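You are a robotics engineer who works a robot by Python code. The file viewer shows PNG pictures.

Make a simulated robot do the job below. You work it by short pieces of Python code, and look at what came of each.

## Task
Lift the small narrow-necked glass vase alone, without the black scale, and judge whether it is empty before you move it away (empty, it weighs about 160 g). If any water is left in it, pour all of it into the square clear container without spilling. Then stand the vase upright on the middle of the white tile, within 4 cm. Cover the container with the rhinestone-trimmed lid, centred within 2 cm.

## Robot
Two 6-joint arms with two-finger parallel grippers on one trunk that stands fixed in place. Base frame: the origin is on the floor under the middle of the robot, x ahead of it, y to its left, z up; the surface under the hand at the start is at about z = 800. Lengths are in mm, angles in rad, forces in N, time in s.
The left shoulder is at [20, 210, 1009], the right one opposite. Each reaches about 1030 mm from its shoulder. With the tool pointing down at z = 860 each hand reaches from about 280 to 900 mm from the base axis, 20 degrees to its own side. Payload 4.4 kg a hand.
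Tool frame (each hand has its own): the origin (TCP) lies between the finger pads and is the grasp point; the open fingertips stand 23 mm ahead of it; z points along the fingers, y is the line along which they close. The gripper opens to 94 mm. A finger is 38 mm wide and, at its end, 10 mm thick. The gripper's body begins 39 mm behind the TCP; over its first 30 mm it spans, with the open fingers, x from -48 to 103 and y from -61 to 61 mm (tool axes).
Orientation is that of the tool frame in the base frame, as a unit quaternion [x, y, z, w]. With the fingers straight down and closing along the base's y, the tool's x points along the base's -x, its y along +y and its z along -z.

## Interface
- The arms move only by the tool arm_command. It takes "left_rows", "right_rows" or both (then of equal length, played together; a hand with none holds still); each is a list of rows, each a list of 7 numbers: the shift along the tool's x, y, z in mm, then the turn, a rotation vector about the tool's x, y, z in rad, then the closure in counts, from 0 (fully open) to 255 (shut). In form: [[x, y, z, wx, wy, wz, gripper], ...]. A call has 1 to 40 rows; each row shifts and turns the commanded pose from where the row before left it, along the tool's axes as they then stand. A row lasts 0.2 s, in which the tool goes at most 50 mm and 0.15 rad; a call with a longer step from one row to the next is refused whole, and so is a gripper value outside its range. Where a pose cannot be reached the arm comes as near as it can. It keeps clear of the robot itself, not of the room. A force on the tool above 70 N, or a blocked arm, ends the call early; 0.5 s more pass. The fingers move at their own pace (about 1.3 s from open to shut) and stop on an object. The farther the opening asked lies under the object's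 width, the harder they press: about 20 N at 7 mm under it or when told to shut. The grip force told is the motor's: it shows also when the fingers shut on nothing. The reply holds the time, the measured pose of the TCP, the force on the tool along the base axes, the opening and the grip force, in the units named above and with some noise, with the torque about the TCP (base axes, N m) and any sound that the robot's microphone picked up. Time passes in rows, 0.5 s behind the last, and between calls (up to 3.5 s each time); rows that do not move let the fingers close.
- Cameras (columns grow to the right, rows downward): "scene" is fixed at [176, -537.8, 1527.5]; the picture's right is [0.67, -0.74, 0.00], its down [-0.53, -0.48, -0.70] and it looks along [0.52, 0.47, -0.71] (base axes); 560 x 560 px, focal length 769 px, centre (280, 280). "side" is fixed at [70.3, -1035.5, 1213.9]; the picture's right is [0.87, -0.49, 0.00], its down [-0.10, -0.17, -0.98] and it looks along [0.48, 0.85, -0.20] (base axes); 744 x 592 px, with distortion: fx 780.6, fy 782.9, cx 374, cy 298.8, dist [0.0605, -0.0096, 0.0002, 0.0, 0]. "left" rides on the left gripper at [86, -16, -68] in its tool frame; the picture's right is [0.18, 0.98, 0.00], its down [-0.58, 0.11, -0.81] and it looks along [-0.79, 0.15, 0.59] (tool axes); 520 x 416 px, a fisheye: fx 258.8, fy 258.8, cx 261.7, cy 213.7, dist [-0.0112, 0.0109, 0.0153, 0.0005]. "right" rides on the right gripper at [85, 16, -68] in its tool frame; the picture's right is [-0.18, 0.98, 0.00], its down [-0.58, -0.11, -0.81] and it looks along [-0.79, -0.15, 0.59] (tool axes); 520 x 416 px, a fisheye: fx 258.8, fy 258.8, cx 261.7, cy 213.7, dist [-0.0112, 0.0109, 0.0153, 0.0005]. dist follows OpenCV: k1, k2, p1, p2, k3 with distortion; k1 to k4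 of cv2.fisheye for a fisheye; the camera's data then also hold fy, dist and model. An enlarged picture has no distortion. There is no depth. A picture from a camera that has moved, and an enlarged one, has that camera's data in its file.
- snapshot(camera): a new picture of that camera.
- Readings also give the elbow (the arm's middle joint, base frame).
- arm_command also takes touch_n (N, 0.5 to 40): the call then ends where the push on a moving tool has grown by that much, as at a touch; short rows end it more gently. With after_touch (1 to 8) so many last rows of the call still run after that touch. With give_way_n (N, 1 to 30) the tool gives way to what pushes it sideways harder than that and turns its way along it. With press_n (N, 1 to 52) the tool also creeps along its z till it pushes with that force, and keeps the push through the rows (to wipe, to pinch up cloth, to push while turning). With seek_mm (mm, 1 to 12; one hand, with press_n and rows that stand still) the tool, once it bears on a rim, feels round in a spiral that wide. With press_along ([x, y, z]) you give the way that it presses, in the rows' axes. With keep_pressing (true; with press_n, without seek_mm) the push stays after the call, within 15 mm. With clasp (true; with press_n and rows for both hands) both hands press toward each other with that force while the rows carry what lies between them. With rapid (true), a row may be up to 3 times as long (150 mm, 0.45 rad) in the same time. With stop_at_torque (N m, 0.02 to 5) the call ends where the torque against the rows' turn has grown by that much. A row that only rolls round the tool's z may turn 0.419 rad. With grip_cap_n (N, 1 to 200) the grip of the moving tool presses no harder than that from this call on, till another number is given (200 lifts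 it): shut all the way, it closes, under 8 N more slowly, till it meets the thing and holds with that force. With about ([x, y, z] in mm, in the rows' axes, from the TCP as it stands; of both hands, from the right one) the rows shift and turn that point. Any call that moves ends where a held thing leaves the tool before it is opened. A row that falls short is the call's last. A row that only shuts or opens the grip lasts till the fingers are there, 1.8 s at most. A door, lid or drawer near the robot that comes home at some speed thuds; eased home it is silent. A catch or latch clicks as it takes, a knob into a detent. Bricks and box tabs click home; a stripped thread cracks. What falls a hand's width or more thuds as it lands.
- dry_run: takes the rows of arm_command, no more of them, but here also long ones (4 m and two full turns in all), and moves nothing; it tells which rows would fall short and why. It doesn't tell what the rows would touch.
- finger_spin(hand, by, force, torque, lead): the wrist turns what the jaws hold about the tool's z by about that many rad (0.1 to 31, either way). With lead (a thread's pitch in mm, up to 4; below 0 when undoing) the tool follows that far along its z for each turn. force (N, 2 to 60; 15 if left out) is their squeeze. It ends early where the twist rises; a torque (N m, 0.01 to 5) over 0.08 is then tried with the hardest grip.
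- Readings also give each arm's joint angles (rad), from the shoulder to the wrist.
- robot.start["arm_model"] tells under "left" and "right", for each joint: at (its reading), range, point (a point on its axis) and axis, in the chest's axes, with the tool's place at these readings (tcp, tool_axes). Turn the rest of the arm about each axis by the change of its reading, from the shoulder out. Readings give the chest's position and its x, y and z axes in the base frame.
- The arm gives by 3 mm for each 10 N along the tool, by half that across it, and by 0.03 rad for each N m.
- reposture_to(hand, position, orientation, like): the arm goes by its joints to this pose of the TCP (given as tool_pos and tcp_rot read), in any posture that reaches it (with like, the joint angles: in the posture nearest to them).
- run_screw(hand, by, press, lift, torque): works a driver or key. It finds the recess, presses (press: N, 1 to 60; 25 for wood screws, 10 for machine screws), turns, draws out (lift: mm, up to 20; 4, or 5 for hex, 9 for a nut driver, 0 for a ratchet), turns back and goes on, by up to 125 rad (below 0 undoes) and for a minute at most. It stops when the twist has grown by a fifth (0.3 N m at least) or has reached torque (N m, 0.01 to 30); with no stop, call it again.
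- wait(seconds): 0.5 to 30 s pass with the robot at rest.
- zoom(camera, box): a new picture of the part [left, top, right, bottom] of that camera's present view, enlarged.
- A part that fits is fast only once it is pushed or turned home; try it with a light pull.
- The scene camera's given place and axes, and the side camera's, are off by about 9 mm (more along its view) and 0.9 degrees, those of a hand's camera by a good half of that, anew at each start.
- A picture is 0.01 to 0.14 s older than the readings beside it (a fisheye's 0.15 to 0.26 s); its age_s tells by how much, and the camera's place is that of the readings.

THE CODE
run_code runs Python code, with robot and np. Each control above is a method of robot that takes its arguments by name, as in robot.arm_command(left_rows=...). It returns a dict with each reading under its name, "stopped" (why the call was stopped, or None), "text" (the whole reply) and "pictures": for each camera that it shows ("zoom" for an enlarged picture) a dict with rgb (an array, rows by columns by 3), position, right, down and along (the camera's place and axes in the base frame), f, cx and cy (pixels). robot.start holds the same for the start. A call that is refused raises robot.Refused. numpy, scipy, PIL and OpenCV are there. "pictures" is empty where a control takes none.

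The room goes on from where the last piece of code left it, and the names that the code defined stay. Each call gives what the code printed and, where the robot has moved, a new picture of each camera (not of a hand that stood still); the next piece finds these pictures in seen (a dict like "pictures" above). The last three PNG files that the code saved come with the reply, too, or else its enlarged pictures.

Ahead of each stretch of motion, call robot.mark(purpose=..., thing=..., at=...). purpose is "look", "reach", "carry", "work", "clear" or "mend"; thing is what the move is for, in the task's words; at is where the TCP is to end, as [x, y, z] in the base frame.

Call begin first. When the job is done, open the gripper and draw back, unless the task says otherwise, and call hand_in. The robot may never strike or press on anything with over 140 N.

Request:
begin()

```text
The code runs in /workdir/runs/start0.
t: 0.0
left_tool_pos: [505.0, 160.1, 1188.9]
left_tcp_rot: [0.0, 1.0, 0.0, 0.001]
left_force: [-0.7, 0.2, -0.1]
left_ft_torque: [-0.01, -0.01, 0.0]
left_opening: 93.8
left_grip_force: 0.0
left_joint angles: [-0.464, 0.248, 0.0, 1.831, -0.33, 1.241, 0.599]
left_elbow: [157.6, 295.5, 1448.4]
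right_tool_pos: [615.0, -224.2, 1166.3]
right_tcp_rot: [0.0, 1.0, 0.0, 0.0]
right_force: [0.3, 0.3, 0.5]
right_ft_torque: [0.03, 0.0, 0.01]
right_opening: 94.1
right_grip_force: 0.0
right_joint angles: [-0.278, 0.435, 0.0, 1.545, -0.351, 1.279, 0.4]
right_elbow: [246.8, -290.8, 1414.1]
chest position: [0.2, -0.6, 1008.4]
chest axes: [[1.0, 0.0, 0.0], [0.0, 1.0, 0.0], [0.0, 0.0, 1.0]]
at 0 s; pictures: scene, right, left, side
```

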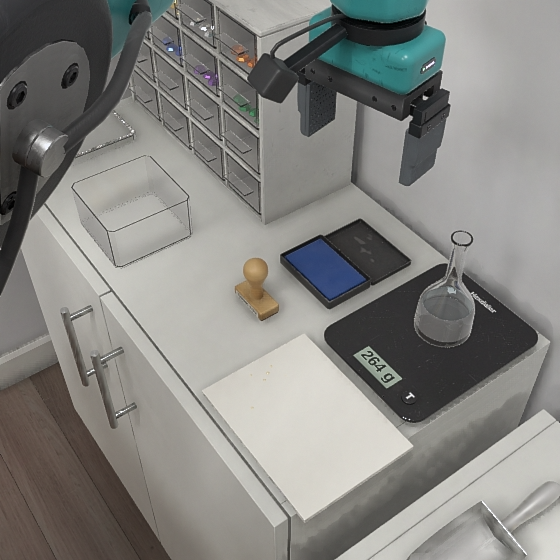

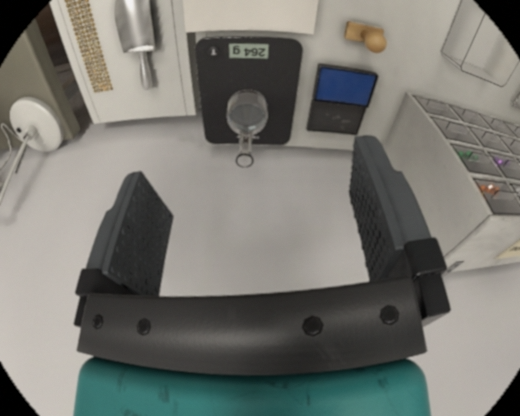

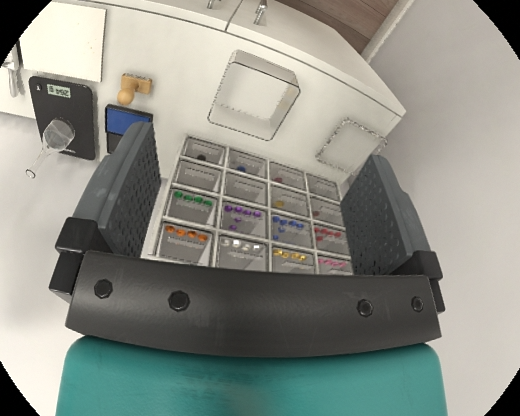

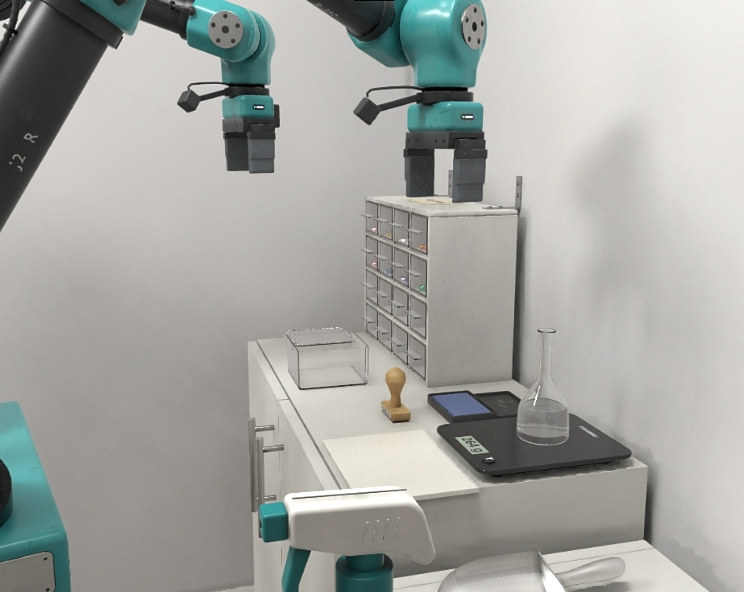

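```python
import cv2, json
from PIL import Image
S=robot.start
print(S.keys())
for k,p in S['pictures'].items():
    print(k,{a:(b if a!='rgb' else b.shape) for a,b in p.items()})
print(json.dumps(S['arm_model'],default=lambda o:np.array(o).tolist()))
z1=robot.zoom(camera='scene',box=[380,215,520,355])['pictures']['zoom']
z2=robot.zoom(camera='side',box=[470,315,610,455])['pictures']['zoom']
z3=robot.zoom(camera='scene',box=[55,95,235,275])['pictures']['zoom']
for z in (z1,z2,z3): print({a:(b if a!='rgb' else b.shape) for a,b in z.items()})
```

```text
dict_keys(['stopped', 'text', 't', 'left_tool_pos', 'left_tcp_rot', 'left_force', 'left_ft_torque', 'left_opening', 'left_grip_force', 'left_joint angles', 'left_elbow', 'right_tool_pos', 'right_tcp_rot', 'right_force', 'right_ft_torque', 'right_opening', 'right_grip_force', 'right_joint angles', 'right_elbow', 'chest position', 'chest axes', 'pictures', 'arm_model'])
scene {'position': array([ 176. , -537.8, 1527.5]), 'right': array([ 0.6693, -0.743 ,  0.    ]), 'down': array([-0.5301, -0.4776, -0.7006]), 'along': array([ 0.5205,  0.4689, -0.7135]), 'f': 769.3, 'cx': 280.0, 'cy': 280.0, 'age_s': 0.093, 'rgb': (560, 560, 3)}
right {'position': array([ 528.1, -209. , 1235. ]), 'right': array([1.846e-01, 9.828e-01, 3.000e-04]), 'down': array([ 0.581 , -0.1094,  0.8066]), 'along': array([ 0.7927, -0.1487, -0.5911]), 'f': 258.8, 'cx': 261.7, 'cy': 213.7, 'fy': 258.8, 'dist': array([-0.0112,  0.0109,  0.0153,  0.0005]), 'model': 'fisheye', 'age_s': 0.177, 'rgb': (416, 520, 3)}
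left {'position': array([ 419. ,  146.2, 1256.1]), 'right': array([-0.1823,  0.9832, -0.0016]), 'down': array([0.5805, 0.1089, 0.8069]), 'along': array([ 0.7936,  0.1462, -0.5906]), 'f': 258.8, 'cx': 261.7, 'cy': 213.7, 'fy': 258.8, 'dist': array([-0.0112,  0.0109,  0.0153,  0.0005]), 'model': 'fisheye', 'age_s': 0.175, 'rgb': (416, 520, 3)}
side {'position': array([   70.3, -1035.5,  1213.9]), 'right': array([ 0.8717, -0.49  ,  0.    ]), 'down': array([-0.0973, -0.1731, -0.9801]), 'along': array([ 0.4802,  0.8544, -0.1986]), 'f': 780.6, 'cx': 374.0, 'cy': 298.8, 'fy': 782.9, 'dist': array([ 0.0605, -0.0096,  0.0002,  0.    ,  0.    ]), 'model': 'radial', 'age_s': 0.105, 'rgb': (592, 744, 3)}
{"left": {"at": [-0.46338, 0.24766, 0.0, 1.83137, -0.32969, 1.2411, 0.599], "range": [[-2.25147, 2.25147], [-1.46608, 2.05949], [0.0, 0.0], [0.03491, 2.56563], [-2.86234, 2.86234], [-2.00713, 2.00713], [-3.00197, 3.00197]], "point": [[20.0, 148.4, -167.7], [20.0, 209.6, 0.0], [50.8, 241.8, 133.0], [158.1, 296.8, 440.1], [268.5, 237.5, 438.5], [505.2, 161.4, 357.1], [505.2, 161.3, 287.1]], "axis": [[0.0, 0.3429, 0.9394], [0.4471, 0.8403, -0.3067], [0.0, 0.0, 0.0], [0.4471, 0.8403, -0.3067], [-0.7815, 0.5337, 0.3231], [0.5639, 0.8258, -0.0003], [-0.0003, 0.0006, 1.0]], "slides": [false, false, false, false, false, false, false], "tcp": [505.3, 161.2, 180.1], "tool_axes": [[-1.0, 0.0001, -0.0003], [0.0001, 1.0, -0.0006], [0.0003, -0.0006, -1.0]]}, "right": {"at": [-0.27803, 0.43476, 0.0, 1.54462, -0.35133, 1.27985, 0.39968], "range": [[-2.25147, 2.25147], [-1.46608, 2.05949], [0.0, 0.0], [0.03491, 2.56563], [-2.86234, 2.86234], [-2.00713, 2.00713], [-3.00197, 3.00197]], "point": [[20.0, -148.4, -167.7], [20.0, -209.6, 0.0], [76.8, -238.0, 125.1], [245.1, -288.8, 404.2], [365.4, -253.3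, 407.1], [615.1, -224.5, 334.8], [615.2, -224.5, 264.8]], "axis": [[0.0, 0.3429, -0.9394], [-0.2744, 0.9033, 0.3297], [0.0, 0.0, 0.0], [-0.2744, 0.9033, 0.3297], [0.8825, 0.3728, -0.2869], [-0.3891, 0.9212, 0.0], [0.0, 0.0001, -1.0]], "slides": [false, false, false, false, false, false, false], "tcp": [615.2, -224.5, 157.8], "tool_axes": [[-1.0, 0.0, 0.0], [0.0, 1.0, 0.0001], [0.0, 0.0001, -1.0]]}}
{'position': array([ 176. , -537.8, 1527.5]), 'right': array([ 0.6693, -0.743 ,  0.    ]), 'down': array([-0.5301, -0.4776, -0.7006]), 'along': array([ 0.5205,  0.4689, -0.7135]), 'f': 3077.2, 'cx': -400.0, 'cy': 260.0, 'age_s': 0.093, 'rgb': (560, 560, 3)}
{'position': array([   70.3, -1035.5,  1213.9]), 'right': array([ 0.8717, -0.49  ,  0.    ]), 'down': array([-0.0973, -0.1731, -0.9801]), 'along': array([ 0.4802,  0.8544, -0.1986]), 'f': 3310.2, 'cx': -328.6, 'cy': -68.2, 'age_s': 0.105, 'rgb': (590, 744, 3)}
{'position': array([ 176. , -537.8, 1527.5]), 'right': array([ 0.6693, -0.743 ,  0.    ]), 'down': array([-0.5301, -0.4776, -0.7006]), 'along': array([ 0.5205,  0.4689, -0.7135]), 'f': 2393.4, 'cx': 700.0, 'cy': 575.6, 'age_s': 0.093, 'rgb': (560, 560, 3)}
at 0 s; pictures: 002_zoom.png, 003_zoom.png, 004_zoom.png
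```

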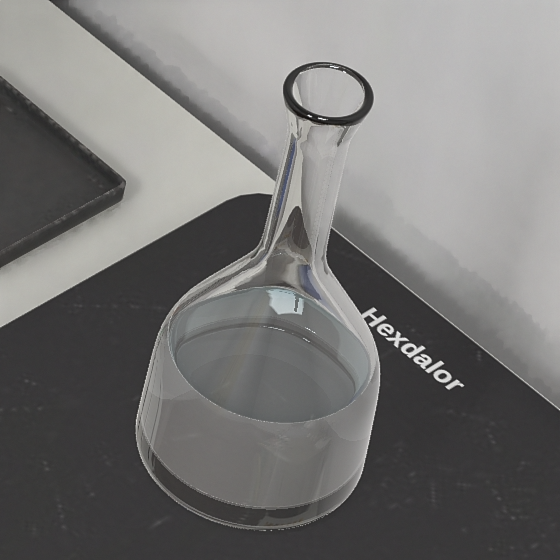

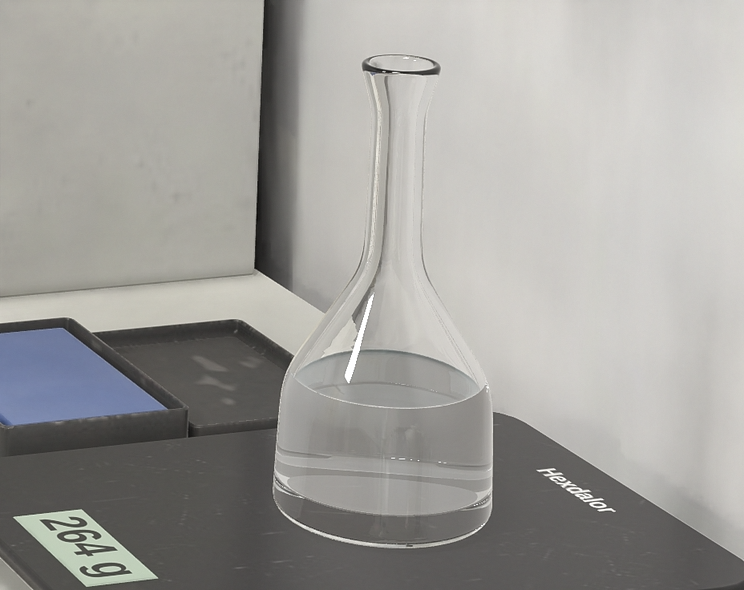

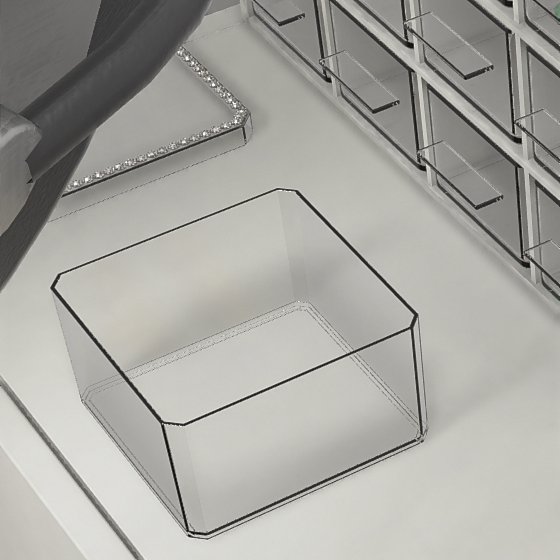

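```python
z4=robot.zoom(camera='side',box=[265,300,389,400])['pictures']['zoom']
z5=robot.zoom(camera='left',box=[300,105,400,185])['pictures']['zoom']
z6=robot.zoom(camera='left',box=[190,40,320,144])['pictures']['zoom']
for z in (z4,z5,z6): print({a:(b if a!='rgb' else b.shape) for a,b in z.items()})
```

```text
{'position': array([   70.3, -1035.5,  1213.9]), 'right': array([ 0.8717, -0.49  ,  0.    ]), 'down': array([-0.0973, -0.1731, -0.9801]), 'along': array([ 0.4802,  0.8544, -0.1986]), 'f': 4626.3, 'cx': 650.0, 'cy': -7.2, 'age_s': 0.105, 'rgb': (590, 744, 3)}
{'position': array([ 419. ,  146.2, 1256.1]), 'right': array([-0.1823,  0.9832, -0.0016]), 'down': array([0.5805, 0.1089, 0.8069]), 'along': array([ 0.7936,  0.1462, -0.5906]), 'f': 1068.9, 'cx': -160.5, 'cy': 587.2, 'age_s': 0.175, 'rgb': (520, 520, 3)}
{'position': array([ 419. ,  146.2, 1256.1]), 'right': array([-0.1823,  0.9832, -0.0016]), 'down': array([0.5805, 0.1089, 0.8069]), 'along': array([ 0.7936,  0.1462, -0.5906]), 'f': 850.2, 'cx': 288.1, 'cy': 726.2, 'age_s': 0.175, 'rgb': (520, 520, 3)}
at 0 s; pictures: 005_zoom.png, 006_zoom.png, 007_zoom.png
```

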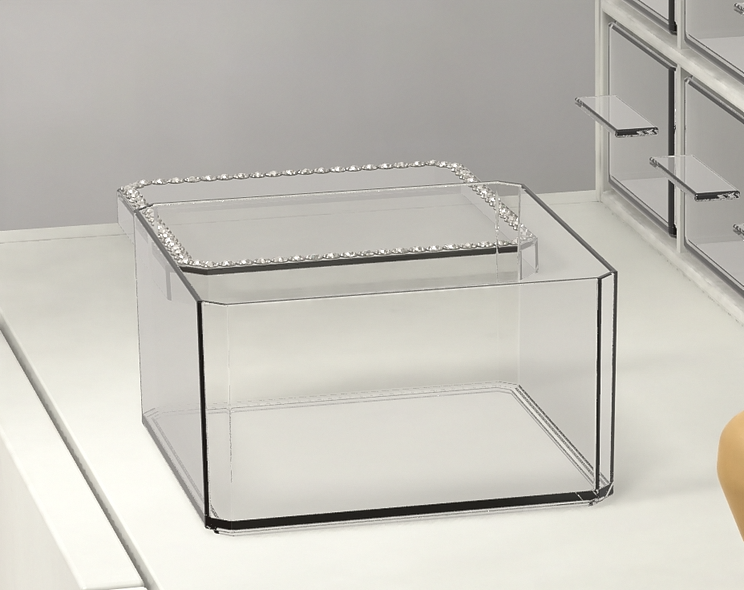

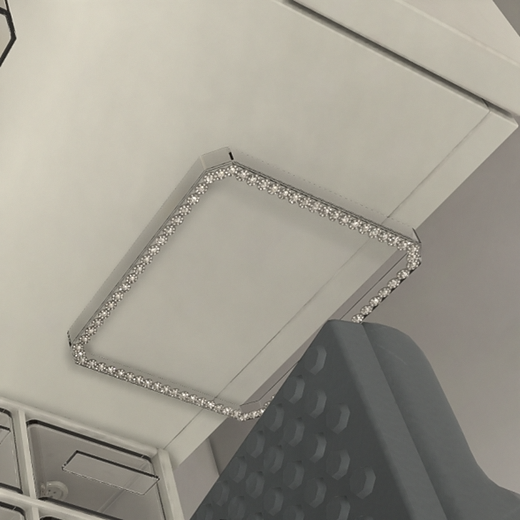

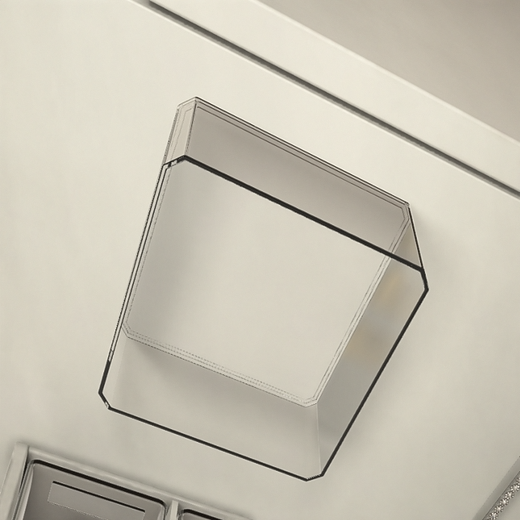

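```python
from scipy.spatial.transform import Rotation as Rot
np.set_printoptions(precision=2,suppress=True,linewidth=150)
def camR(p):
    R=np.stack([p['right'],p['down'],p['along']],1).astype(float)
    U,_,Vt=np.linalg.svd(R); return U@Vt
def Kmat(p): return np.array([[p['f'],0,p['cx']],[0,p.get('fy',p['f']),p['cy']],[0,0,1.]])
def nrm(p,uv):
    uv=np.array(uv,float).reshape(-1,1,2)
    m=p.get('model')
    if m=='fisheye': x=cv2.fisheye.undistortPoints(uv,Kmat(p),np.array(p['dist'],float))
    elif m=='radial': x=cv2.undistortPoints(uv,Kmat(p),np.array(p['dist'],float))
    else: x=cv2.undistortPoints(uv,Kmat(p),None)
    x=x.reshape(-1,2); d=np.c_[x,np.ones(len(x))]
    return d/np.linalg.norm(d,axis=1,keepdims=True)
def ray(p,uv): return np.array(p['position'],float),camR(p)@nrm(p,uv)[0]
def onz(p,uv,z):
    o,d=ray(p,uv); return o+d*(z-o[2])/d[2]
def tri(*obs):
    A=np.zeros((3,3));b=np.zeros(3);rs=[]
    for p,uv in obs:
        o,d=ray(p,uv);M=np.eye(3)-np.outer(d,d);A+=M;b+=M@o;rs.append((o,M))
    X=np.linalg.solve(A,b)
    return X,np.array([np.linalg.norm(M@(X-o)) for o,M in rs])
def proj(p,X):
    X=np.array(X,float).reshape(-1,3); c=(X-p['position'])@camR(p)
    m=p.get('model')
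    if m=='fisheye':
        r=np.hypot(c[:,0],c[:,1]);th=np.arctan2(r,c[:,2]);k=p['dist']
        td=th*(1+k[0]*th**2+k[1]*th**4+k[2]*th**6+k[3]*th**8)
        return np.c_[p['f']*td*c[:,0]/r+p['cx'],p['f']*td*c[:,1]/r+p['cy']]
    uv,_=cv2.projectPoints(c,np.zeros(3),np.zeros(3),Kmat(p),np.array(p['dist'],float) if m=='radial' else None)
    return uv.reshape(-1,2)
P0=S['pictures']
print('vase mouth',tri((z1,(328.5,93.5)),(z2,(401,65)),(P0['right'],(244.5,160))))
print('vase mouth',tri((z1,(328.5,93.5)),(z2,(401,65))))
# container top corners
print('near-right',tri((z3,(172,424)),(z4,(213,302)),(z6,(175,160))))
print('far-right',tri((z3,(415,321)),(z4,(609,275)),(z6,(104,401))))
print('far-left',tri((z3,(288,189)),(z4,(510,183)),(z6,(315,478))))
print('near-left',tri((z3,(56,280)),(z4,(143,205)),(z6,(426,280))))
print('bottom near-right',tri((z3,(198,537)),(z4,(220,533)),(z6,(187,101))))
print('bottom far-right',tri((z3,(425,438)),(z4,(605,500))))
print('lid far-right',tri((z3,(247,119)),(z4,(530,241)),(z5,(73,353))))
print('lid near-right',tri((z4,(200,271)),(z5,(218,163))))
print('lid near-left',tri((z4,(125,187)),(z5,(421,254))))
za=robot.zoom(camera='right',box=[190,25,310,175])['pictures']['zoom']
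zb=robot.zoom(camera='right',box=[420,0,520,100])['pictures']['zoom']
zc=robot.zoom(camera='left',box=[0,0,170,190])['pictures']['zoom']
```

```text
vase mouth (array([ 757.86, -275.51,  969.99]), array([1.49, 0.88, 0.76]))
vase mouth (array([ 759.72, -274.05,  969.12]), array([0.92, 0.92]))
near-right (array([576.01, 122.6 , 865.8 ]), array([4.55, 5.77, 8.14]))
far-right (array([690.63,  96.21, 865.12]), array([3.2 , 4.61, 5.46]))
far-left (array([719.03, 212.8 , 863.44]), array([3.88, 5.27, 5.8 ]))
near-left (array([604.04, 238.34, 864.71]), array([5.33, 6.26, 8.33]))
bottom near-right (array([576.98, 122.9 , 798.38]), array([4.56, 5.19, 8.22]))
bottom far-right (array([685.28,  86.25, 805.2 ]), array([0.58, 0.58]))
lid far-right (array([793.12, 341.31, 805.69]), array([4.76, 6.05, 6.36]))
lid near-right (array([674.53, 367.78, 806.33]), array([8.74, 8.74]))
lid near-left (array([700.68, 490.85, 806.75]), array([7.28, 7.28]))
at 0 s; pictures: 008_zoom.png, 009_zoom.png, 010_zoom.png
```

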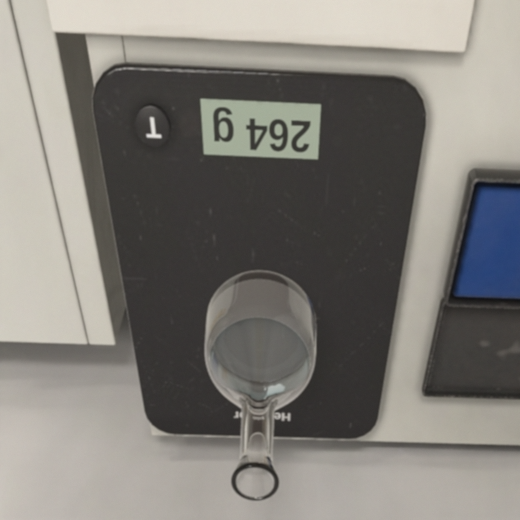

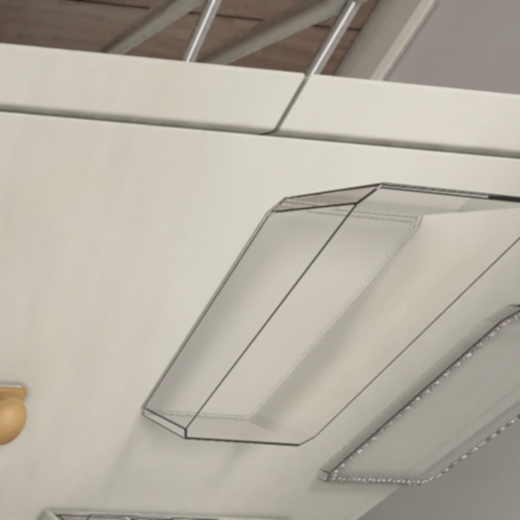

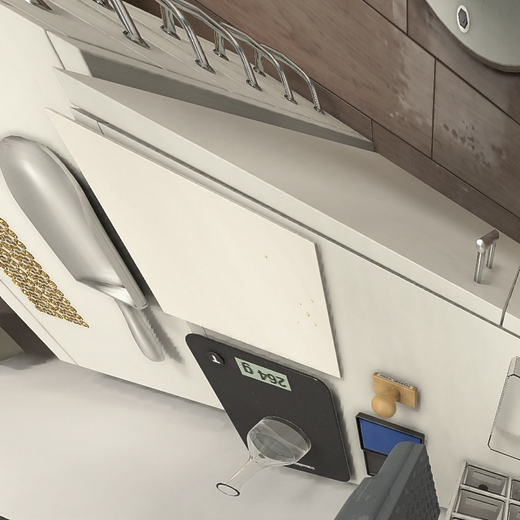

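```python
def Z(c,b): return robot.zoom(camera=c,box=list(b))['pictures']['zoom']
s_t=Z('scene',[190,290,430,530])
d_t=Z('side',[310,355,500,507])
r_t=Z('right',[170,0,330,60])
```

```text
at 0 s; pictures: 011_zoom.png, 012_zoom.png, 013_zoom.png
```

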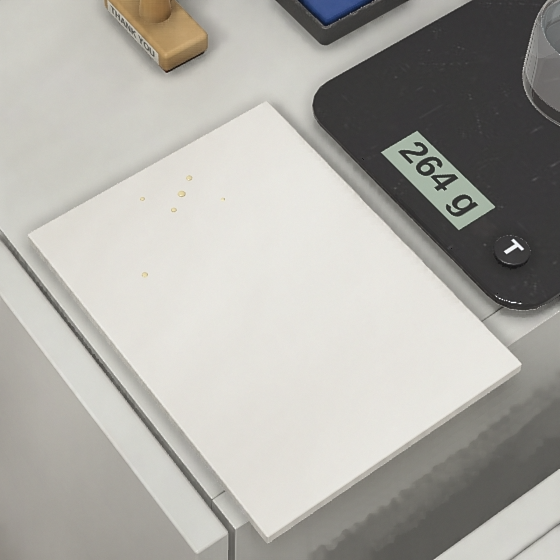

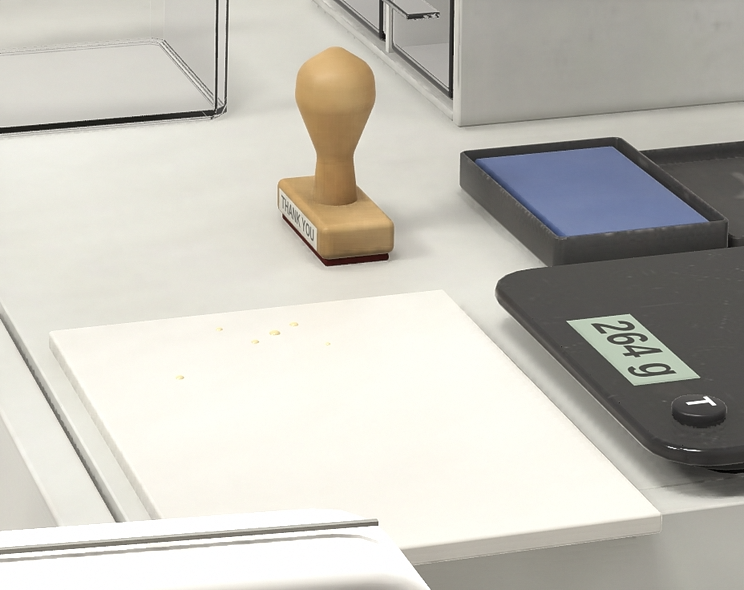

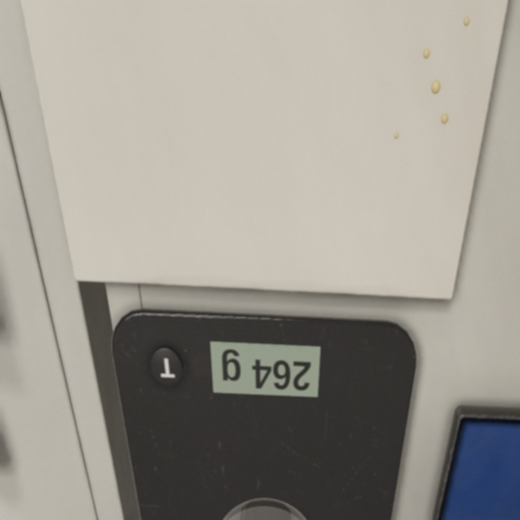

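```python
s_g=Z('scene',[290,45,460,215])
d_gr=Z('side',[385,115,505,211])
d_gl=Z('side',[195,95,305,183])
```

```text
at 0 s; pictures: 014_zoom.png, 015_zoom.png, 016_zoom.png
```

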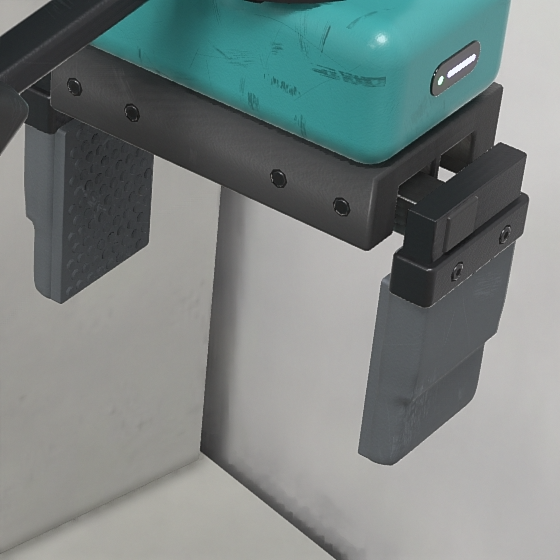

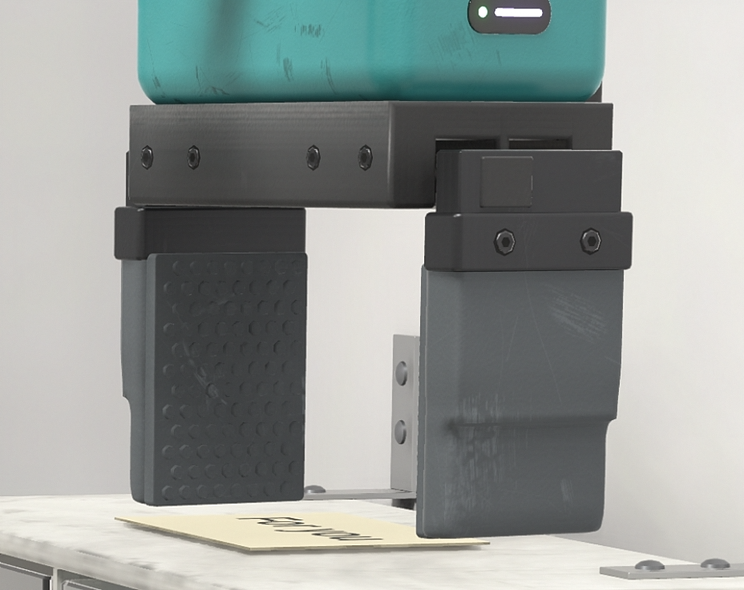

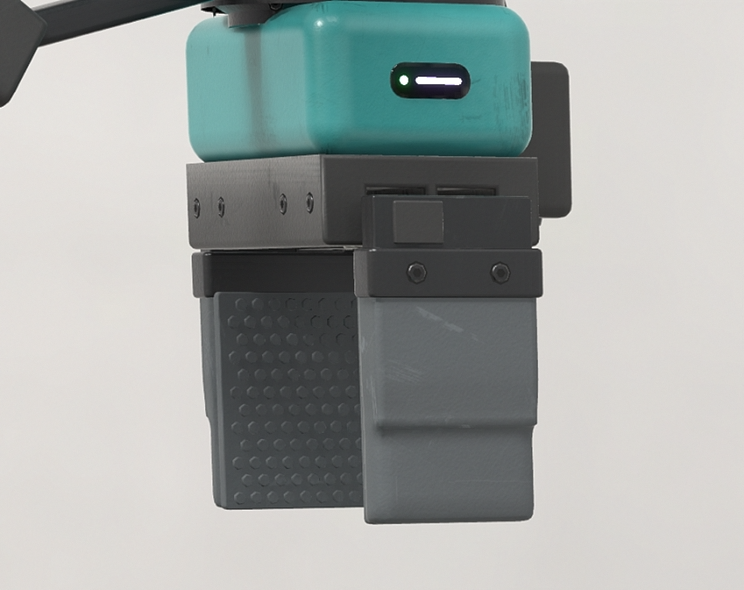

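```python
s_i=Z('scene',[225,170,425,370])
d_i=Z('side',[400,340,540,452])
r_i=Z('right',[295,10,435,150])
```

```text
at 0 s; pictures: 017_zoom.png, 018_zoom.png, 019_zoom.png
```

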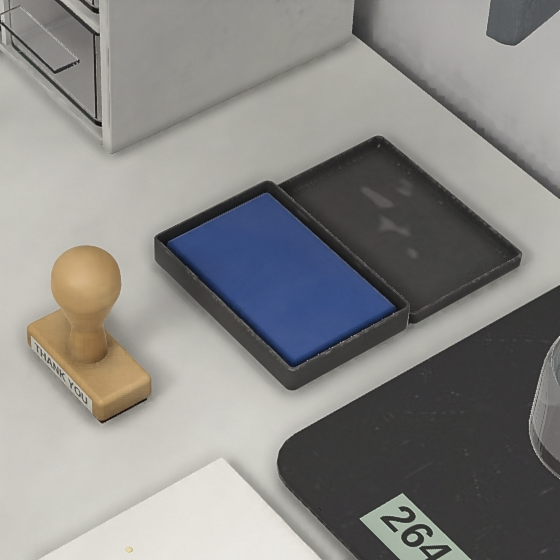

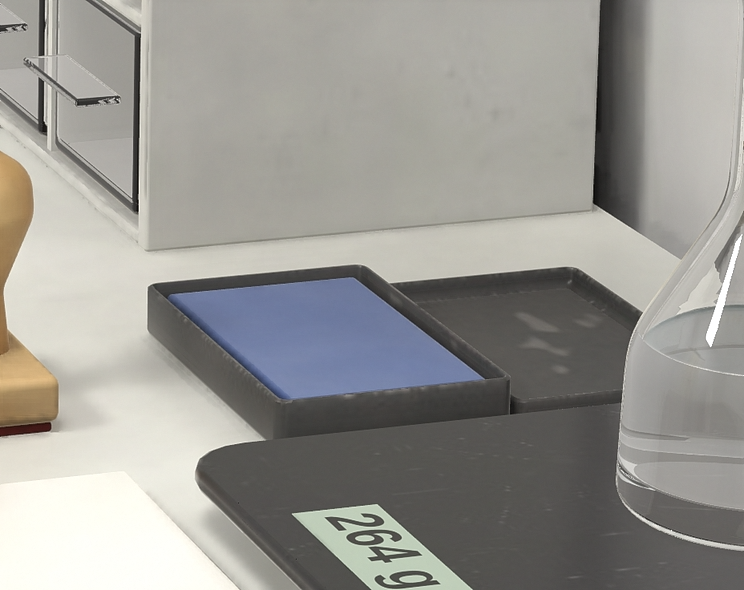

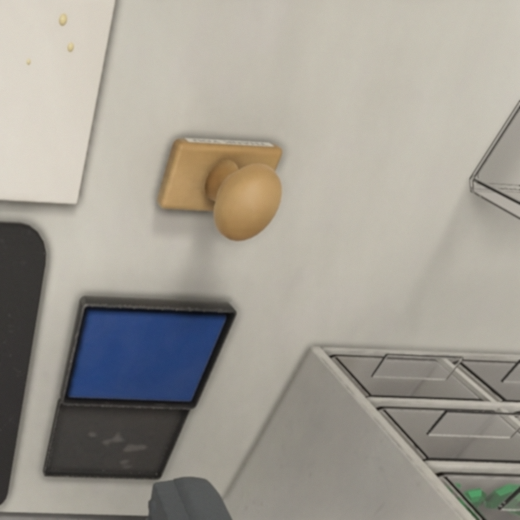

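```python
from scipy.optimize import least_squares
def tag(c,*ps):
    for p in ps: p['cam']=c
tag('scene',z1,z3,s_t,s_g,s_i,P0['scene']);tag('side',z2,z4,d_t,d_gr,d_gl,d_i,P0['side'])
tag('left',z5,z6,zc,P0['left']);tag('right',za,zb,r_t,r_i,P0['right'])
def Z(c,b):
    p=robot.zoom(camera=c,box=[int(v) for v in b])['pictures']['zoom'];p['cam']=c;return p
OBS={
'mouth':[(z1,(328.5,93.5)),(z2,(401,65)),(za,(255.5,481)),(zc,(227.5,489.5))],
'c_nr':[(z3,(173,424)),(z4,(213,302)),(z6,(175,160)),(zb,(369,195))],
'c_fr':[(z3,(415,321)),(z4,(608,275)),(z6,(104,401)),(zb,(187,433))],
'c_fl':[(z3,(288,189)),(z4,(510,183)),(z6,(315,478)),(zb,(306,441))],
'c_nl':[(z3,(56,280)),(z4,(143,205)),(z6,(426,280))],
'cb_nr':[(z3,(198,537)),(z4,(220,533)),(z6,(187,101)),(zb,(277,205))],
'cb_fr':[(z3,(425,438)),(z4,(605,500)),(zb,(144,409))],
'lid_fr':[(z3,(247,119)),(z4,(530,241)),(z5,(73,353))],
'lid_nr':[(z4,(200,271)),(z5,(219,165))],
'lid_nl':[(z4,(124,187)),(z5,(421,254))],
't_fl':[(s_t,(267,100)),(d_t,(442,289.5)),(r_t,(452,298)),(zc,(340,377.5))],
't_fr':[(s_t,(521.5,365)),(d_t,(661,516)),(r_t,(77,280)),(zc,(163,313))],
't_nl':[(s_t,(28,234)),(d_t,(50,332)),(zc,(314,243))],
't_nr':[(s_t,(268,537)),(zc,(45,109))],
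'drop1':[(s_t,(181.5,194)),(d_t,(274.5,332.5)),(r_t,(435.5,87))],
'drop2':[(s_t,(145,274.5)),(d_t,(180,377.5)),(zc,(267,256))],
'd1':[(s_t,(381.5,152.5)),(d_t,(567,320.5)),(za,(321.5,103.5)),(zc,(286,375))],
'd2':[(s_t,(417,131)),(d_t,(629.5,314)),(za,(318,159)),(zc,(291,391.5))],
'd3':[(s_t,(495.5,207)),(d_t,(699.5,377.5)),(za,(204,154.5)),(zc,(241,374))],
'd4':[(s_t,(459.5,230)),(d_t,(634,385.5)),(za,(200,98)),(zc,(234,357))],
'ink_nl':[(s_i,(167,241)),(d_i,(169,294)),(r_i,(228,315))],
'ink_fl':[(s_i,(269,192)),(d_i,(354,277))],
'cab_nb':[(s_i,(109,154)),(d_i,(146,250)),(r_i,(313,346)),(P0['left'],(187.5,134))],
'cab_fb':[(s_i,(352,33)),(d_i,(592,210))],
}
def pose(r,h): return np.array(r[h+'_tool_pos'],float),Rot.from_quat(r[h+'_tcp_rot']).as_matrix()
TR=pose(S,'right');TL=pose(S,'left')
# gripper features: (picture, tool pose, feature name, uv)
GOBS=[(s_g,TR,'b+2',(74,86.5)),(s_g,TR,'b+1',(132,113)),(s_g,TR,'b-1',(279,178.5)),(s_g,TR,'b-2',(341.5,206)),
(d_gr,TR,'b+2',(147,157)),(d_gr,TR,'b+1',(193.5,157)),(d_gr,TR,'b-1',(313.5,157)),(d_gr,TR,'b-2',(365,157)),
(d_gl,TL,'b+2',(196.5,208)),(d_gl,TL,'b+1',(221,207)),(d_gl,TL,'b-1',(283.5,204)),(d_gl,TL,'b-2',(310,202.5)),
(P0['right'],TR,'b-2',(98,321.5)),(P0['right'],TR,'b-1',(144,326.5)),(P0['right'],TR,'b+1',(312.5,326)),(P0['right'],TR,'b+2',(389.5,314.5)),
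(P0['left'],TL,'b-2',(103,288.5)),(P0['left'],TL,'b-1',(179,300.5)),(P0['left'],TL,'b+1',(365,307.5)),(P0['left'],TL,'b+2',(417,303.5)),
(s_g,TR,(19,47,23),(61,304)),(s_g,TR,(-19,47,23),(148,243)),
(d_gr,TR,(19,47,23),(154,506)),(d_gr,TR,(-19,47,23),(304,500)),(d_gr,TR,(19,-47,23),(416,537)),
(d_gl,TL,(19,47,23),(223,509)),(d_gl,TL,(19,-47,23),(363,522))]
CAMS=['scene','side','left','right']
CORR={c:np.zeros(6) for c in CAMS}
def cor(p,corr=None):
    c=(corr or CORR)[p['cam']];R=camR(p);q=dict(p)
    q['position']=np.array(p['position'])+R@c[:3];R2=R@Rot.from_rotvec(c[3:]).as_matrix()
    q['right'],q['down'],q['along']=R2.T;return q
def angres(p,uv,X,corr,floor=0.4):
    q=cor(p,corr);v=(X-q['position'])@camR(q);d=nrm(p,uv)[0];L=np.linalg.norm(v)
    sig=np.hypot(1.2/p['f']*L*(d[2]**1.5 if p.get('model')!='fisheye' else 1),floor)
    return (v-d*L)/sig
def BA(verbose=True):
    names=list(OBS);X0=np.array([tri(*OBS[n])[0] for n in names])
    def unpack(x):
        return {c:x[6*i:6*i+6]*[1,1,1,.001,.001,.001] for i,c in enumerate(CAMS)},x[24:28],x[28:].reshape(-1,3)
    def f(x,rep=False):
        corr,b,X=unpack(x);r=[]
        for c in CAMS:
            s=np.array([5,5,8,.009,.009,.009])*(1 if c in('scene','side') else .55)
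            r.append(corr[c]/s)
        for n,Xn in zip(names,X):
            rr=[angres(p,uv,Xn,corr,0.4 if p['cam'] in('scene','side') else 0.7) for p,uv in OBS[n]];r+=rr
            if rep: print(n,Xn,np.array([np.linalg.norm(a) for a in rr]))
        g=[]
        for p,T,n,uv in GOBS:
            l=np.array([b[0],(1 if n[1]=='+' else -1)*b[int(n[2])],b[3]]) if isinstance(n,str) else np.array(n,float)
            g.append(angres(p,uv,T[0]+T[1]@l,corr,0.7))
        if rep: print(np.array([np.linalg.norm(a) for a in g]))
        return np.concatenate(r+g)
    s=least_squares(f,np.r_[np.zeros(24),[28,22,42,-50],X0.ravel()],loss='soft_l1',f_scale=2)
    corr,b,X=unpack(s.x);CORR.update(corr)
    if verbose:
        f(s.x,True);print(b)
        for c in CAMS: print(c,corr[c][:3],np.degrees(corr[c][3:]))
    return dict(zip(names,X))
PT=BA()
```

```text
mouth [ 756.26 -264.73  967.8 ] [0.17 0.39 0.32 0.16]
c_nr [570.69 126.65 870.78] [0.38 0.46 0.67 0.63]
c_fr [682.98 100.01 870.38] [0.3  0.23 0.35 0.56]
c_fl [709.63 212.69 870.25] [0.28 0.25 0.25 0.71]
c_nl [597.03 238.98 871.24] [0.36 0.21 0.22]
cb_nr [571.65 127.58 802.84] [0.92 0.74 0.82 0.53]
cb_fr [682.06 101.24 802.23] [0.8  0.75 0.86]
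lid_fr [781.21 336.99 814.36] [0.49 0.44 0.3 ]
lid_nr [668.41 364.22 811.82] [1.2  1.94]
lid_nl [691.06 481.87 813.44] [0.87 1.33]
t_fl [ 645.74 -137.72  808.06] [0.65 0.37 0.17 0.45]
t_fr [ 602.15 -331.1   807.26] [0.09 0.49 0.36 1.41]
t_nl [ 501.63 -104.84  807.9 ] [0.22 0.12 0.48]
t_nr [ 458.25 -298.25  807.35] [0.05 0.08]
drop1 [ 570.1  -145.93  808.73] [0.22 0.1  0.37]
drop2 [ 522.44 -164.58  807.95] [0.58 0.41 0.93]
d1 [ 650.69 -209.86  819.53] [0.07 0.4  0.33 0.5 ]
d2 [ 673.84 -215.1   819.52] [0.37 0.19 0.36 0.52]
d3 [ 660.27 -273.44  819.87] [0.32 0.56 0.55 0.44]
d4 [ 637.21 -268.26  819.72] [0.37 0.24 0.39 0.32]
ink_nl [727.72 -33.51 814.43] [0.49 0.75 0.99]
ink_fl [786.56 -47.89 814.54] [0.27 0.2 ]
cab_nb [768.15  41.56 800.47] [1.27 0.85 0.38 1.74]
cab_fb [926.9   10.16 798.85] [1.77 1.21]
[0.52 0.75 0.61 0.26 0.18 0.21 0.19 0.31 0.15 0.12 0.14 0.14 0.23 0.13 0.27 0.23 0.1  0.07 0.1  0.17 0.65 1.15 0.17 0.86 1.08 0.9  0.63]
[ 25.69  21.6   39.35 -47.84]
scene [-12.43  -5.1   -4.15] [-0.19  0.01  0.46]
side [-2.03 -1.55 -2.32] [-0.03 -0.34  0.04]
left [-1.02  0.34  7.76] [ 0.13 -0.12  0.16]
right [ 5.94 -6.92  7.01] [-0.13  0.53  0.39]
at 0 s; pictures: none, as the robot has not moved
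```

```python
def Onz(p,uv,z): return onz(cor(p),uv,z)
def Tri(*o): return tri(*[(cor(p),uv) for p,uv in o])
def Proj(p,X): return proj(cor(p),X)
V=PT['mouth'][:2].copy()
def axis_r(p,uv,V):
    o,d=ray(cor(p),uv);t=np.dot(V-o[:2],d[:2])/np.dot(d[:2],d[:2]);X=o+t*d
    n=np.array([d[1],-d[0]]);n/=np.linalg.norm(n)
    return np.array([np.dot(X[:2]-V,n),X[2]])
for a,b in [((362,64),(440.5,67)),((365,80),(436,82)),((373,115),(426,117)),((370,180),(423,182)),((364,250),(422,252)),((355,277),(428,279)),((325,317),(456,325)),((295,355),(480,362)),((281,388),(491,392)),((277,440),(493,440)),((273,495),(492,510))]:
    print(axis_r(z2,a,V),axis_r(z2,b,V))
print('front bottom',Onz(z2,(382,547),819.6),Onz(z1,(232,527),819.6))
print('scene', axis_r(z1,(136,425),V),axis_r(z1,(367,470),V),axis_r(z1,(283.5,90),V),axis_r(z1,(374,99),V))
# counter left edge
for uv in [(517,122),(432,212),(178,466),(490,108),(163,450)]: print('edge',Onz(z5,uv,801))
for uv in [(232,160),(206,170),(419,245),(422,263),(70,344),(75,364),(245,421)]: print('lid',Onz(z5,uv,814))
for uv in [(229,148),(202,156),(415,229),(67,332)]: print('lid bottom',Onz(z5,uv,801))
print('stamp top',Tri((s_i,(86,282)),(d_t,(335,92)),(r_i,(247,202))))
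print('cab top near',Tri((P0['scene'],(258,36)),(P0['side'],(429,215))))
print('wall', Onz(P0['scene'],(355,183),801),Onz(P0['scene'],(549,341),801))
l1=Z('side',[280,318,364,362])
l2=Z('scene',[65,95,145,175])
l3=Z('left',[325,105,395,165])
```

```text
[-11.81 967.67] [ 12.23 967.97]
[-10.69 962.55] [ 11.07 963.07]
[ -7.78 951.34] [  8.5 951.6]
[ -7.87 930.12] [  8.48 930.45]
[ -8.83 907.02] [  9.14 907.54]
[-11.28 897.92] [ 11.36 898.79]
[-20.15 884.07] [ 20.65 884.3 ]
[-29.12 870.83] [ 28.58 872.71]
[-33.15 859.49] [ 32.41 863.09]
[-33.81 841.82] [ 33.77 847.18]
[-34.45 823.01] [ 34.54 823.7 ]
front bottom [ 736.8  -287.61  819.6 ] [ 727.67 -277.45  819.6 ]
scene [-34.86 821.92] [ 35.1  825.09] [-11.95 965.99] [ 11.94 969.19]
edge [628.92 490.95 801.  ]
edge [677.28 481.99 801.  ]
edge [867.09 438.58 801.  ]
edge [625.2  474.74 801.  ]
edge [855.42 423.54 801.  ]
lid [662.03 367.79 814.  ]
lid [668.73 358.56 814.  ]
lid [687.55 477.38 814.  ]
lid [696.67 485.12 814.  ]
lid [776.24 333.59 814.  ]
lid [788.98 341.09 814.  ]
lid [812.28 451.6  814.  ]
lid bottom [663.72 370.2  801.  ]
lid bottom [669.65 359.85 801.  ]
lid bottom [687.35 479.69 801.  ]
lid bottom [779.02 334.65 801.  ]
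stamp top (array([647.73, -56.08, 861.38]), array([0.23, 0.1 , 0.16]))
cab top near (array([ 765.74,   39.84, 1094.68]), array([1.18, 1.18]))
wall [928.25   1.64 801.  ] [ 840.29 -368.28  801.  ]
at 0 s; pictures: 020_zoom.png, 021_zoom.png, 022_zoom.png
```

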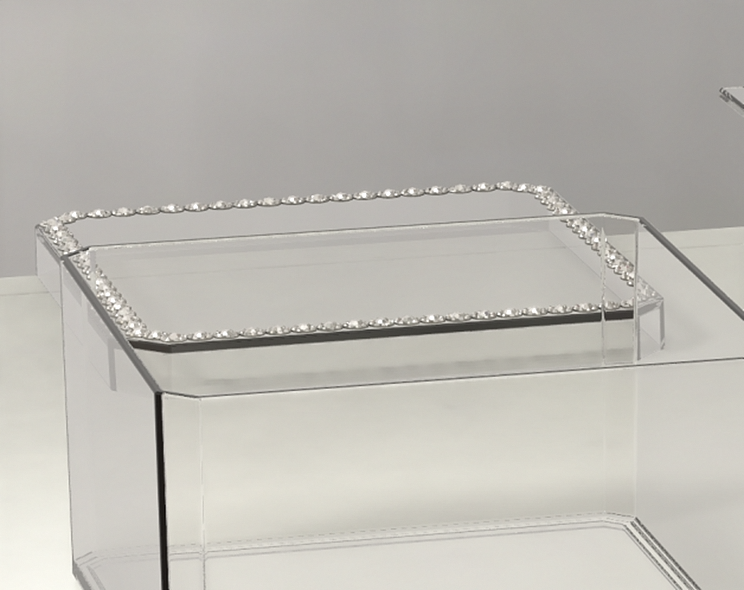

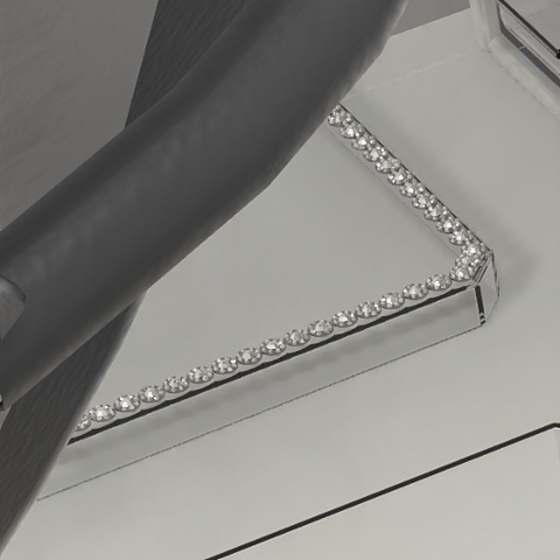

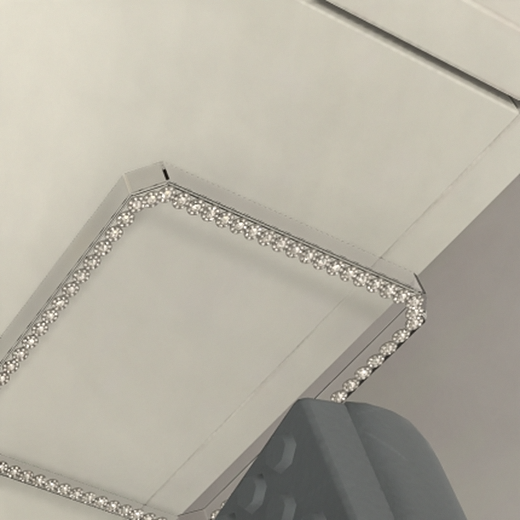

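```python
AM=S['arm_model'];CH=np.array([0,0,1008.6])
def fk(h,q,pts=False):
    m=AM[h];R=np.eye(3);t=np.zeros(3);P=[]
    for i in range(7):
        a=np.array(m['axis'][i],float);p=np.array(m['point'][i],float)
        P.append(R@p+t+CH)
        if np.linalg.norm(a)<.5: continue
        Ri=Rot.from_rotvec(a/np.linalg.norm(a)*(q[i]-m['at'][i])).as_matrix()
        t=R@(p-Ri@p)+t;R=R@Ri
    T=(R@np.array(m['tcp'])+t+CH,R@Rot.from_matrix(np.array(m['tool_axes']).T).as_matrix())
    return (T,np.array(P)) if pts else T
IDX=[0,1,3,4,5,6]
def ik(h,p,R,q0):
    rg=np.array(AM[h]['range'])[IDX]
    def f(x):
        q=np.zeros(7);q[IDX]=x;a,B=fk(h,q)
        return np.r_[a-p,300*Rot.from_matrix(B@R.T).as_rotvec()]
    s=least_squares(f,np.clip(np.array(q0)[IDX],rg[:,0]+1e-4,rg[:,1]-1e-4),bounds=(rg[:,0],rg[:,1]))
    q=np.zeros(7);q[IDX]=s.x;return q,np.linalg.norm(s.fun)
cc=np.array([PT[k] for k in('c_nr','c_fr','c_fl','c_nl')]);CC=cc.mean(0)
e=(cc[1]-cc[0]+cc[2]-cc[3]);e2=(cc[3]-cc[0]+cc[2]-cc[1])
YAW=(np.arctan2(e[1],e[0])+np.arctan2(-e2[0],e2[1]))/2
EX=np.array([np.cos(YAW),np.sin(YAW),0]);EY=np.array([-np.sin(YAW),np.cos(YAW),0]);EZ=np.array([0,0,1.])
RC=np.stack([EX,EY,EZ],1)
TILE=np.mean([PT[k] for k in('t_fl','t_fr','t_nl','t_nr')],0)
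print('container',CC,CC@RC,np.degrees(YAW),'tile',TILE)
def Rxz(x,z):
    z=np.array(z,float);z/=np.linalg.norm(z);x=np.array(x,float);x=x-z*(x@z);x/=np.linalg.norm(x);return np.stack([x,np.cross(z,x),z],1)
RG=Rxz(EZ,EX)
G=np.r_[V,931.5]-10*EX
q0=np.array(S['right_joint angles'])
def roll(a): return RG@Rot.from_rotvec([0,0,-np.radians(a)]).as_matrix()
print(roll(90)[:,0])
q=np.array([0,.7,0,1.8,0,-1,0])
for n,p,R in [('pre',G-60*EX+[0,0,10],RG),('grasp',G,RG),('lift',G+[0,0,50],RG),('mid',RC@[600,120,1020],roll(10)),('p60',RC@[556,240,950],roll(60)),('p90',RC@[556,252,912],roll(90)),('p145',RC@[556,265,925],roll(145)),('back',RC@[540,120,1000],roll(30)),('tile',np.r_[TILE[:2],920]-10*EX,RG)]:
    q,er=ik('right',p,R,q);T,P=fk('right',q,True);print(n,p,q,round(er,2),'elbow',P[3],'wrist',P[5])
print('left wall',Onz(P0['left'],(362,52),0),Onz(P0['left'],(390,14),0),Onz(P0['left'],(362,52),0)@RC)
g1=Z('side',[340,0,510,136])
g2=Z('scene',[235,0,375,140])
g3=Z('side',[165,0,335,136])
```

```text
container [640.08 169.58 870.66] [584.19 311.75 870.66] -13.247798476992267 tile [ 551.94 -217.98  807.64]
[0.23 0.97 0.  ]
pre [ 688.12 -248.69  941.5 ] [-0.09  0.83  0.    2.04  0.31 -1.38  2.71] 0.0 elbow [ 389.72 -275.96 1290.07] wrist [ 515.85 -208.06  941.44]
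grasp [ 746.53 -262.44  931.5 ] [-0.05  0.88  0.    1.86  0.28 -1.26  2.69] 0.0 elbow [ 407.12 -280.7  1264.35] wrist [ 574.25 -221.81  931.44]
lift [ 746.53 -262.44  981.5 ] [-0.08  0.79  0.    1.86  0.32 -1.19  2.65] 0.0 elbow [ 381.18 -283.49 1299.13] wrist [ 574.25 -221.81  981.44]
mid [ 611.53  -20.69 1020.  ] [-0.59  0.82  0.    2.02  0.81 -1.44  2.41] 0.0 elbow [ 328.55 -116.4  1349.82] wrist [ 439.26   19.94 1019.95]
p60 [596.2 106.2 950. ] [-0.74  1.08  0.    1.8   0.96 -1.5   1.54] 0.0 elbow [ 338.24    0.6  1282.2 ] wrist [423.93 146.84 949.96]
p90 [598.95 117.88 912.  ] [-0.74  1.16  0.    1.76  0.95 -1.52  1.05] 0.0 elbow [ 350.35   20.46 1249.97] wrist [426.68 158.52 911.96]
p145 [601.93 130.53 925.  ] [-0.75  1.15  0.    1.73  0.97 -1.5   0.05] 0.0 elbow [ 343.91   22.94 1256.23] wrist [429.66 171.19 924.95]
back [ 553.13   -6.94 1000.  ] [-0.66  0.85  0.    2.13  0.88 -1.55  2.16] 0.0 elbow [ 318.57  -84.63 1348.53] wrist [380.86  33.69 999.95]
tile [ 542.21 -215.69  920.  ] [-0.19  0.86  0.    2.42  0.42 -1.77  2.85] 0.0 elbow [ 394.47 -235.25 1290.45] wrist [ 369.93 -175.07  919.93]
left wall [693.14 695.     0.  ] [456.74 755.65   0.  ] [515.43 835.35   0.  ]
at 0 s; pictures: 023_zoom.png, 024_zoom.png, 025_zoom.png
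```

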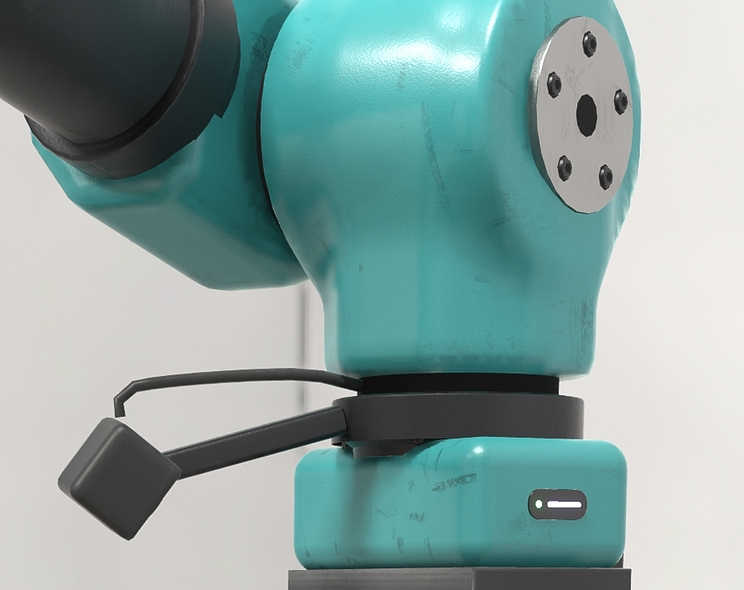

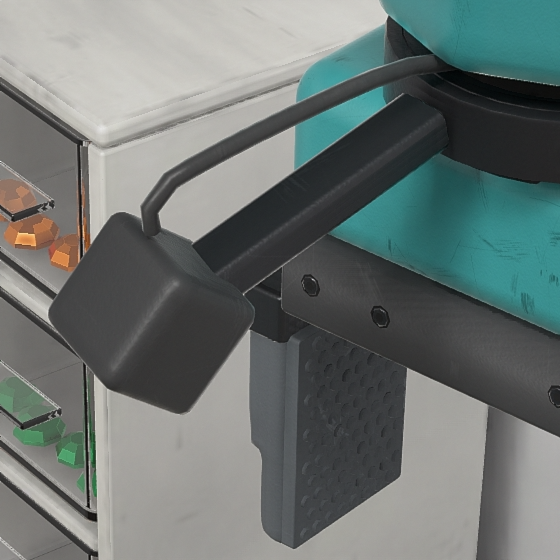

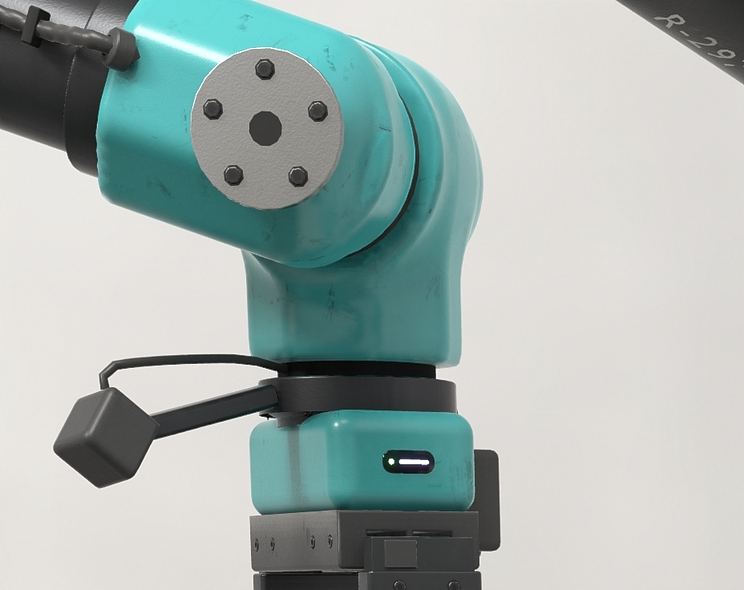

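```python
PRE=G-65*EX+[0,0,10]
qpre,_=ik('right',PRE,RG,[-0.09,0.83,0,2.04,0.31,-1.38,2.71])
for s in np.linspace(0,1,11):
    (p,R),P=fk('right',q0+(qpre-q0)*s,True)
    tips=np.array([p+R@[a,b,23] for a in(-19,19) for b in(-57,57)])
    print(round(s,1),p,'tips max x\'',(tips@EX).max().round(),'min z',tips[:,2].min().round(),'cam',p+R@[100,16,-75],'wrist',P[5])
print('vase',np.r_[V,0]@RC)
import inspect
print([m for m in dir(robot) if not m.startswith('_')])
```

```text
0.0 [ 615.25 -224.33 1166.11] tips max x' 682.0 min z 1143.0 cam [ 515.25 -208.35 1241.11] wrist [ 615.14 -224.41 1343.11]
0.1 [ 645.33 -195.48 1122.68] tips max x' 695.0 min z 1089.0 cam [ 542.81 -164.71 1189.18] wrist [ 621.29 -219.33 1296.41]
0.2 [ 671.72 -170.97 1085.69] tips max x' 730.0 min z 1042.0 cam [ 573.7  -124.83 1150.06] wrist [ 623.31 -215.27 1250.07]
0.3 [ 694.48 -153.08 1054.61] tips max x' 761.0 min z 1004.0 cam [ 606.6   -94.51 1123.38] wrist [ 621.29 -212.15 1204.56]
0.4 [ 713.22 -143.5  1028.56] tips max x' 785.0 min z 972.0 cam [ 638.77  -78.54 1106.78] wrist [ 615.36 -209.84 1160.29]
0.5 [ 727.13 -143.12 1006.56] tips max x' 802.0 min z 946.0 cam [ 666.21  -79.57 1096.74] wrist [ 605.7  -208.23 1117.67]
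0.6 [ 735.02 -151.93  987.78] tips max x' 809.0 min z 927.0 cam [ 684.36  -97.32 1089.43] wrist [ 592.56 -207.22 1077.09]
0.7 [ 735.54 -168.95  971.73] tips max x' 806.0 min z 916.0 cam [ 689.03 -128.59 1081.68] wrist [ 576.19 -206.68 1038.89]
0.8 [ 727.5  -192.33  958.39] tips max x' 797.0 min z 912.0 cam [ 677.5  -167.96 1071.47] wrist [ 556.9  -206.52 1003.38]
0.9 [ 710.11 -219.54  948.1 ] tips max x' 776.0 min z 915.0 cam [ 649.35 -209.04 1058.01] wrist [ 535.05 -206.63  970.82]
1.0 [ 683.26 -247.55  941.5 ] tips max x' 745.0 min z 923.0 cam [ 606.59 -245.93 1041.5 ] wrist [ 510.98 -206.92  941.44]
vase [796.8  -84.38   0.  ]
['Refused', 'start']
at 0 s; pictures: none, as the robot has not moved
```

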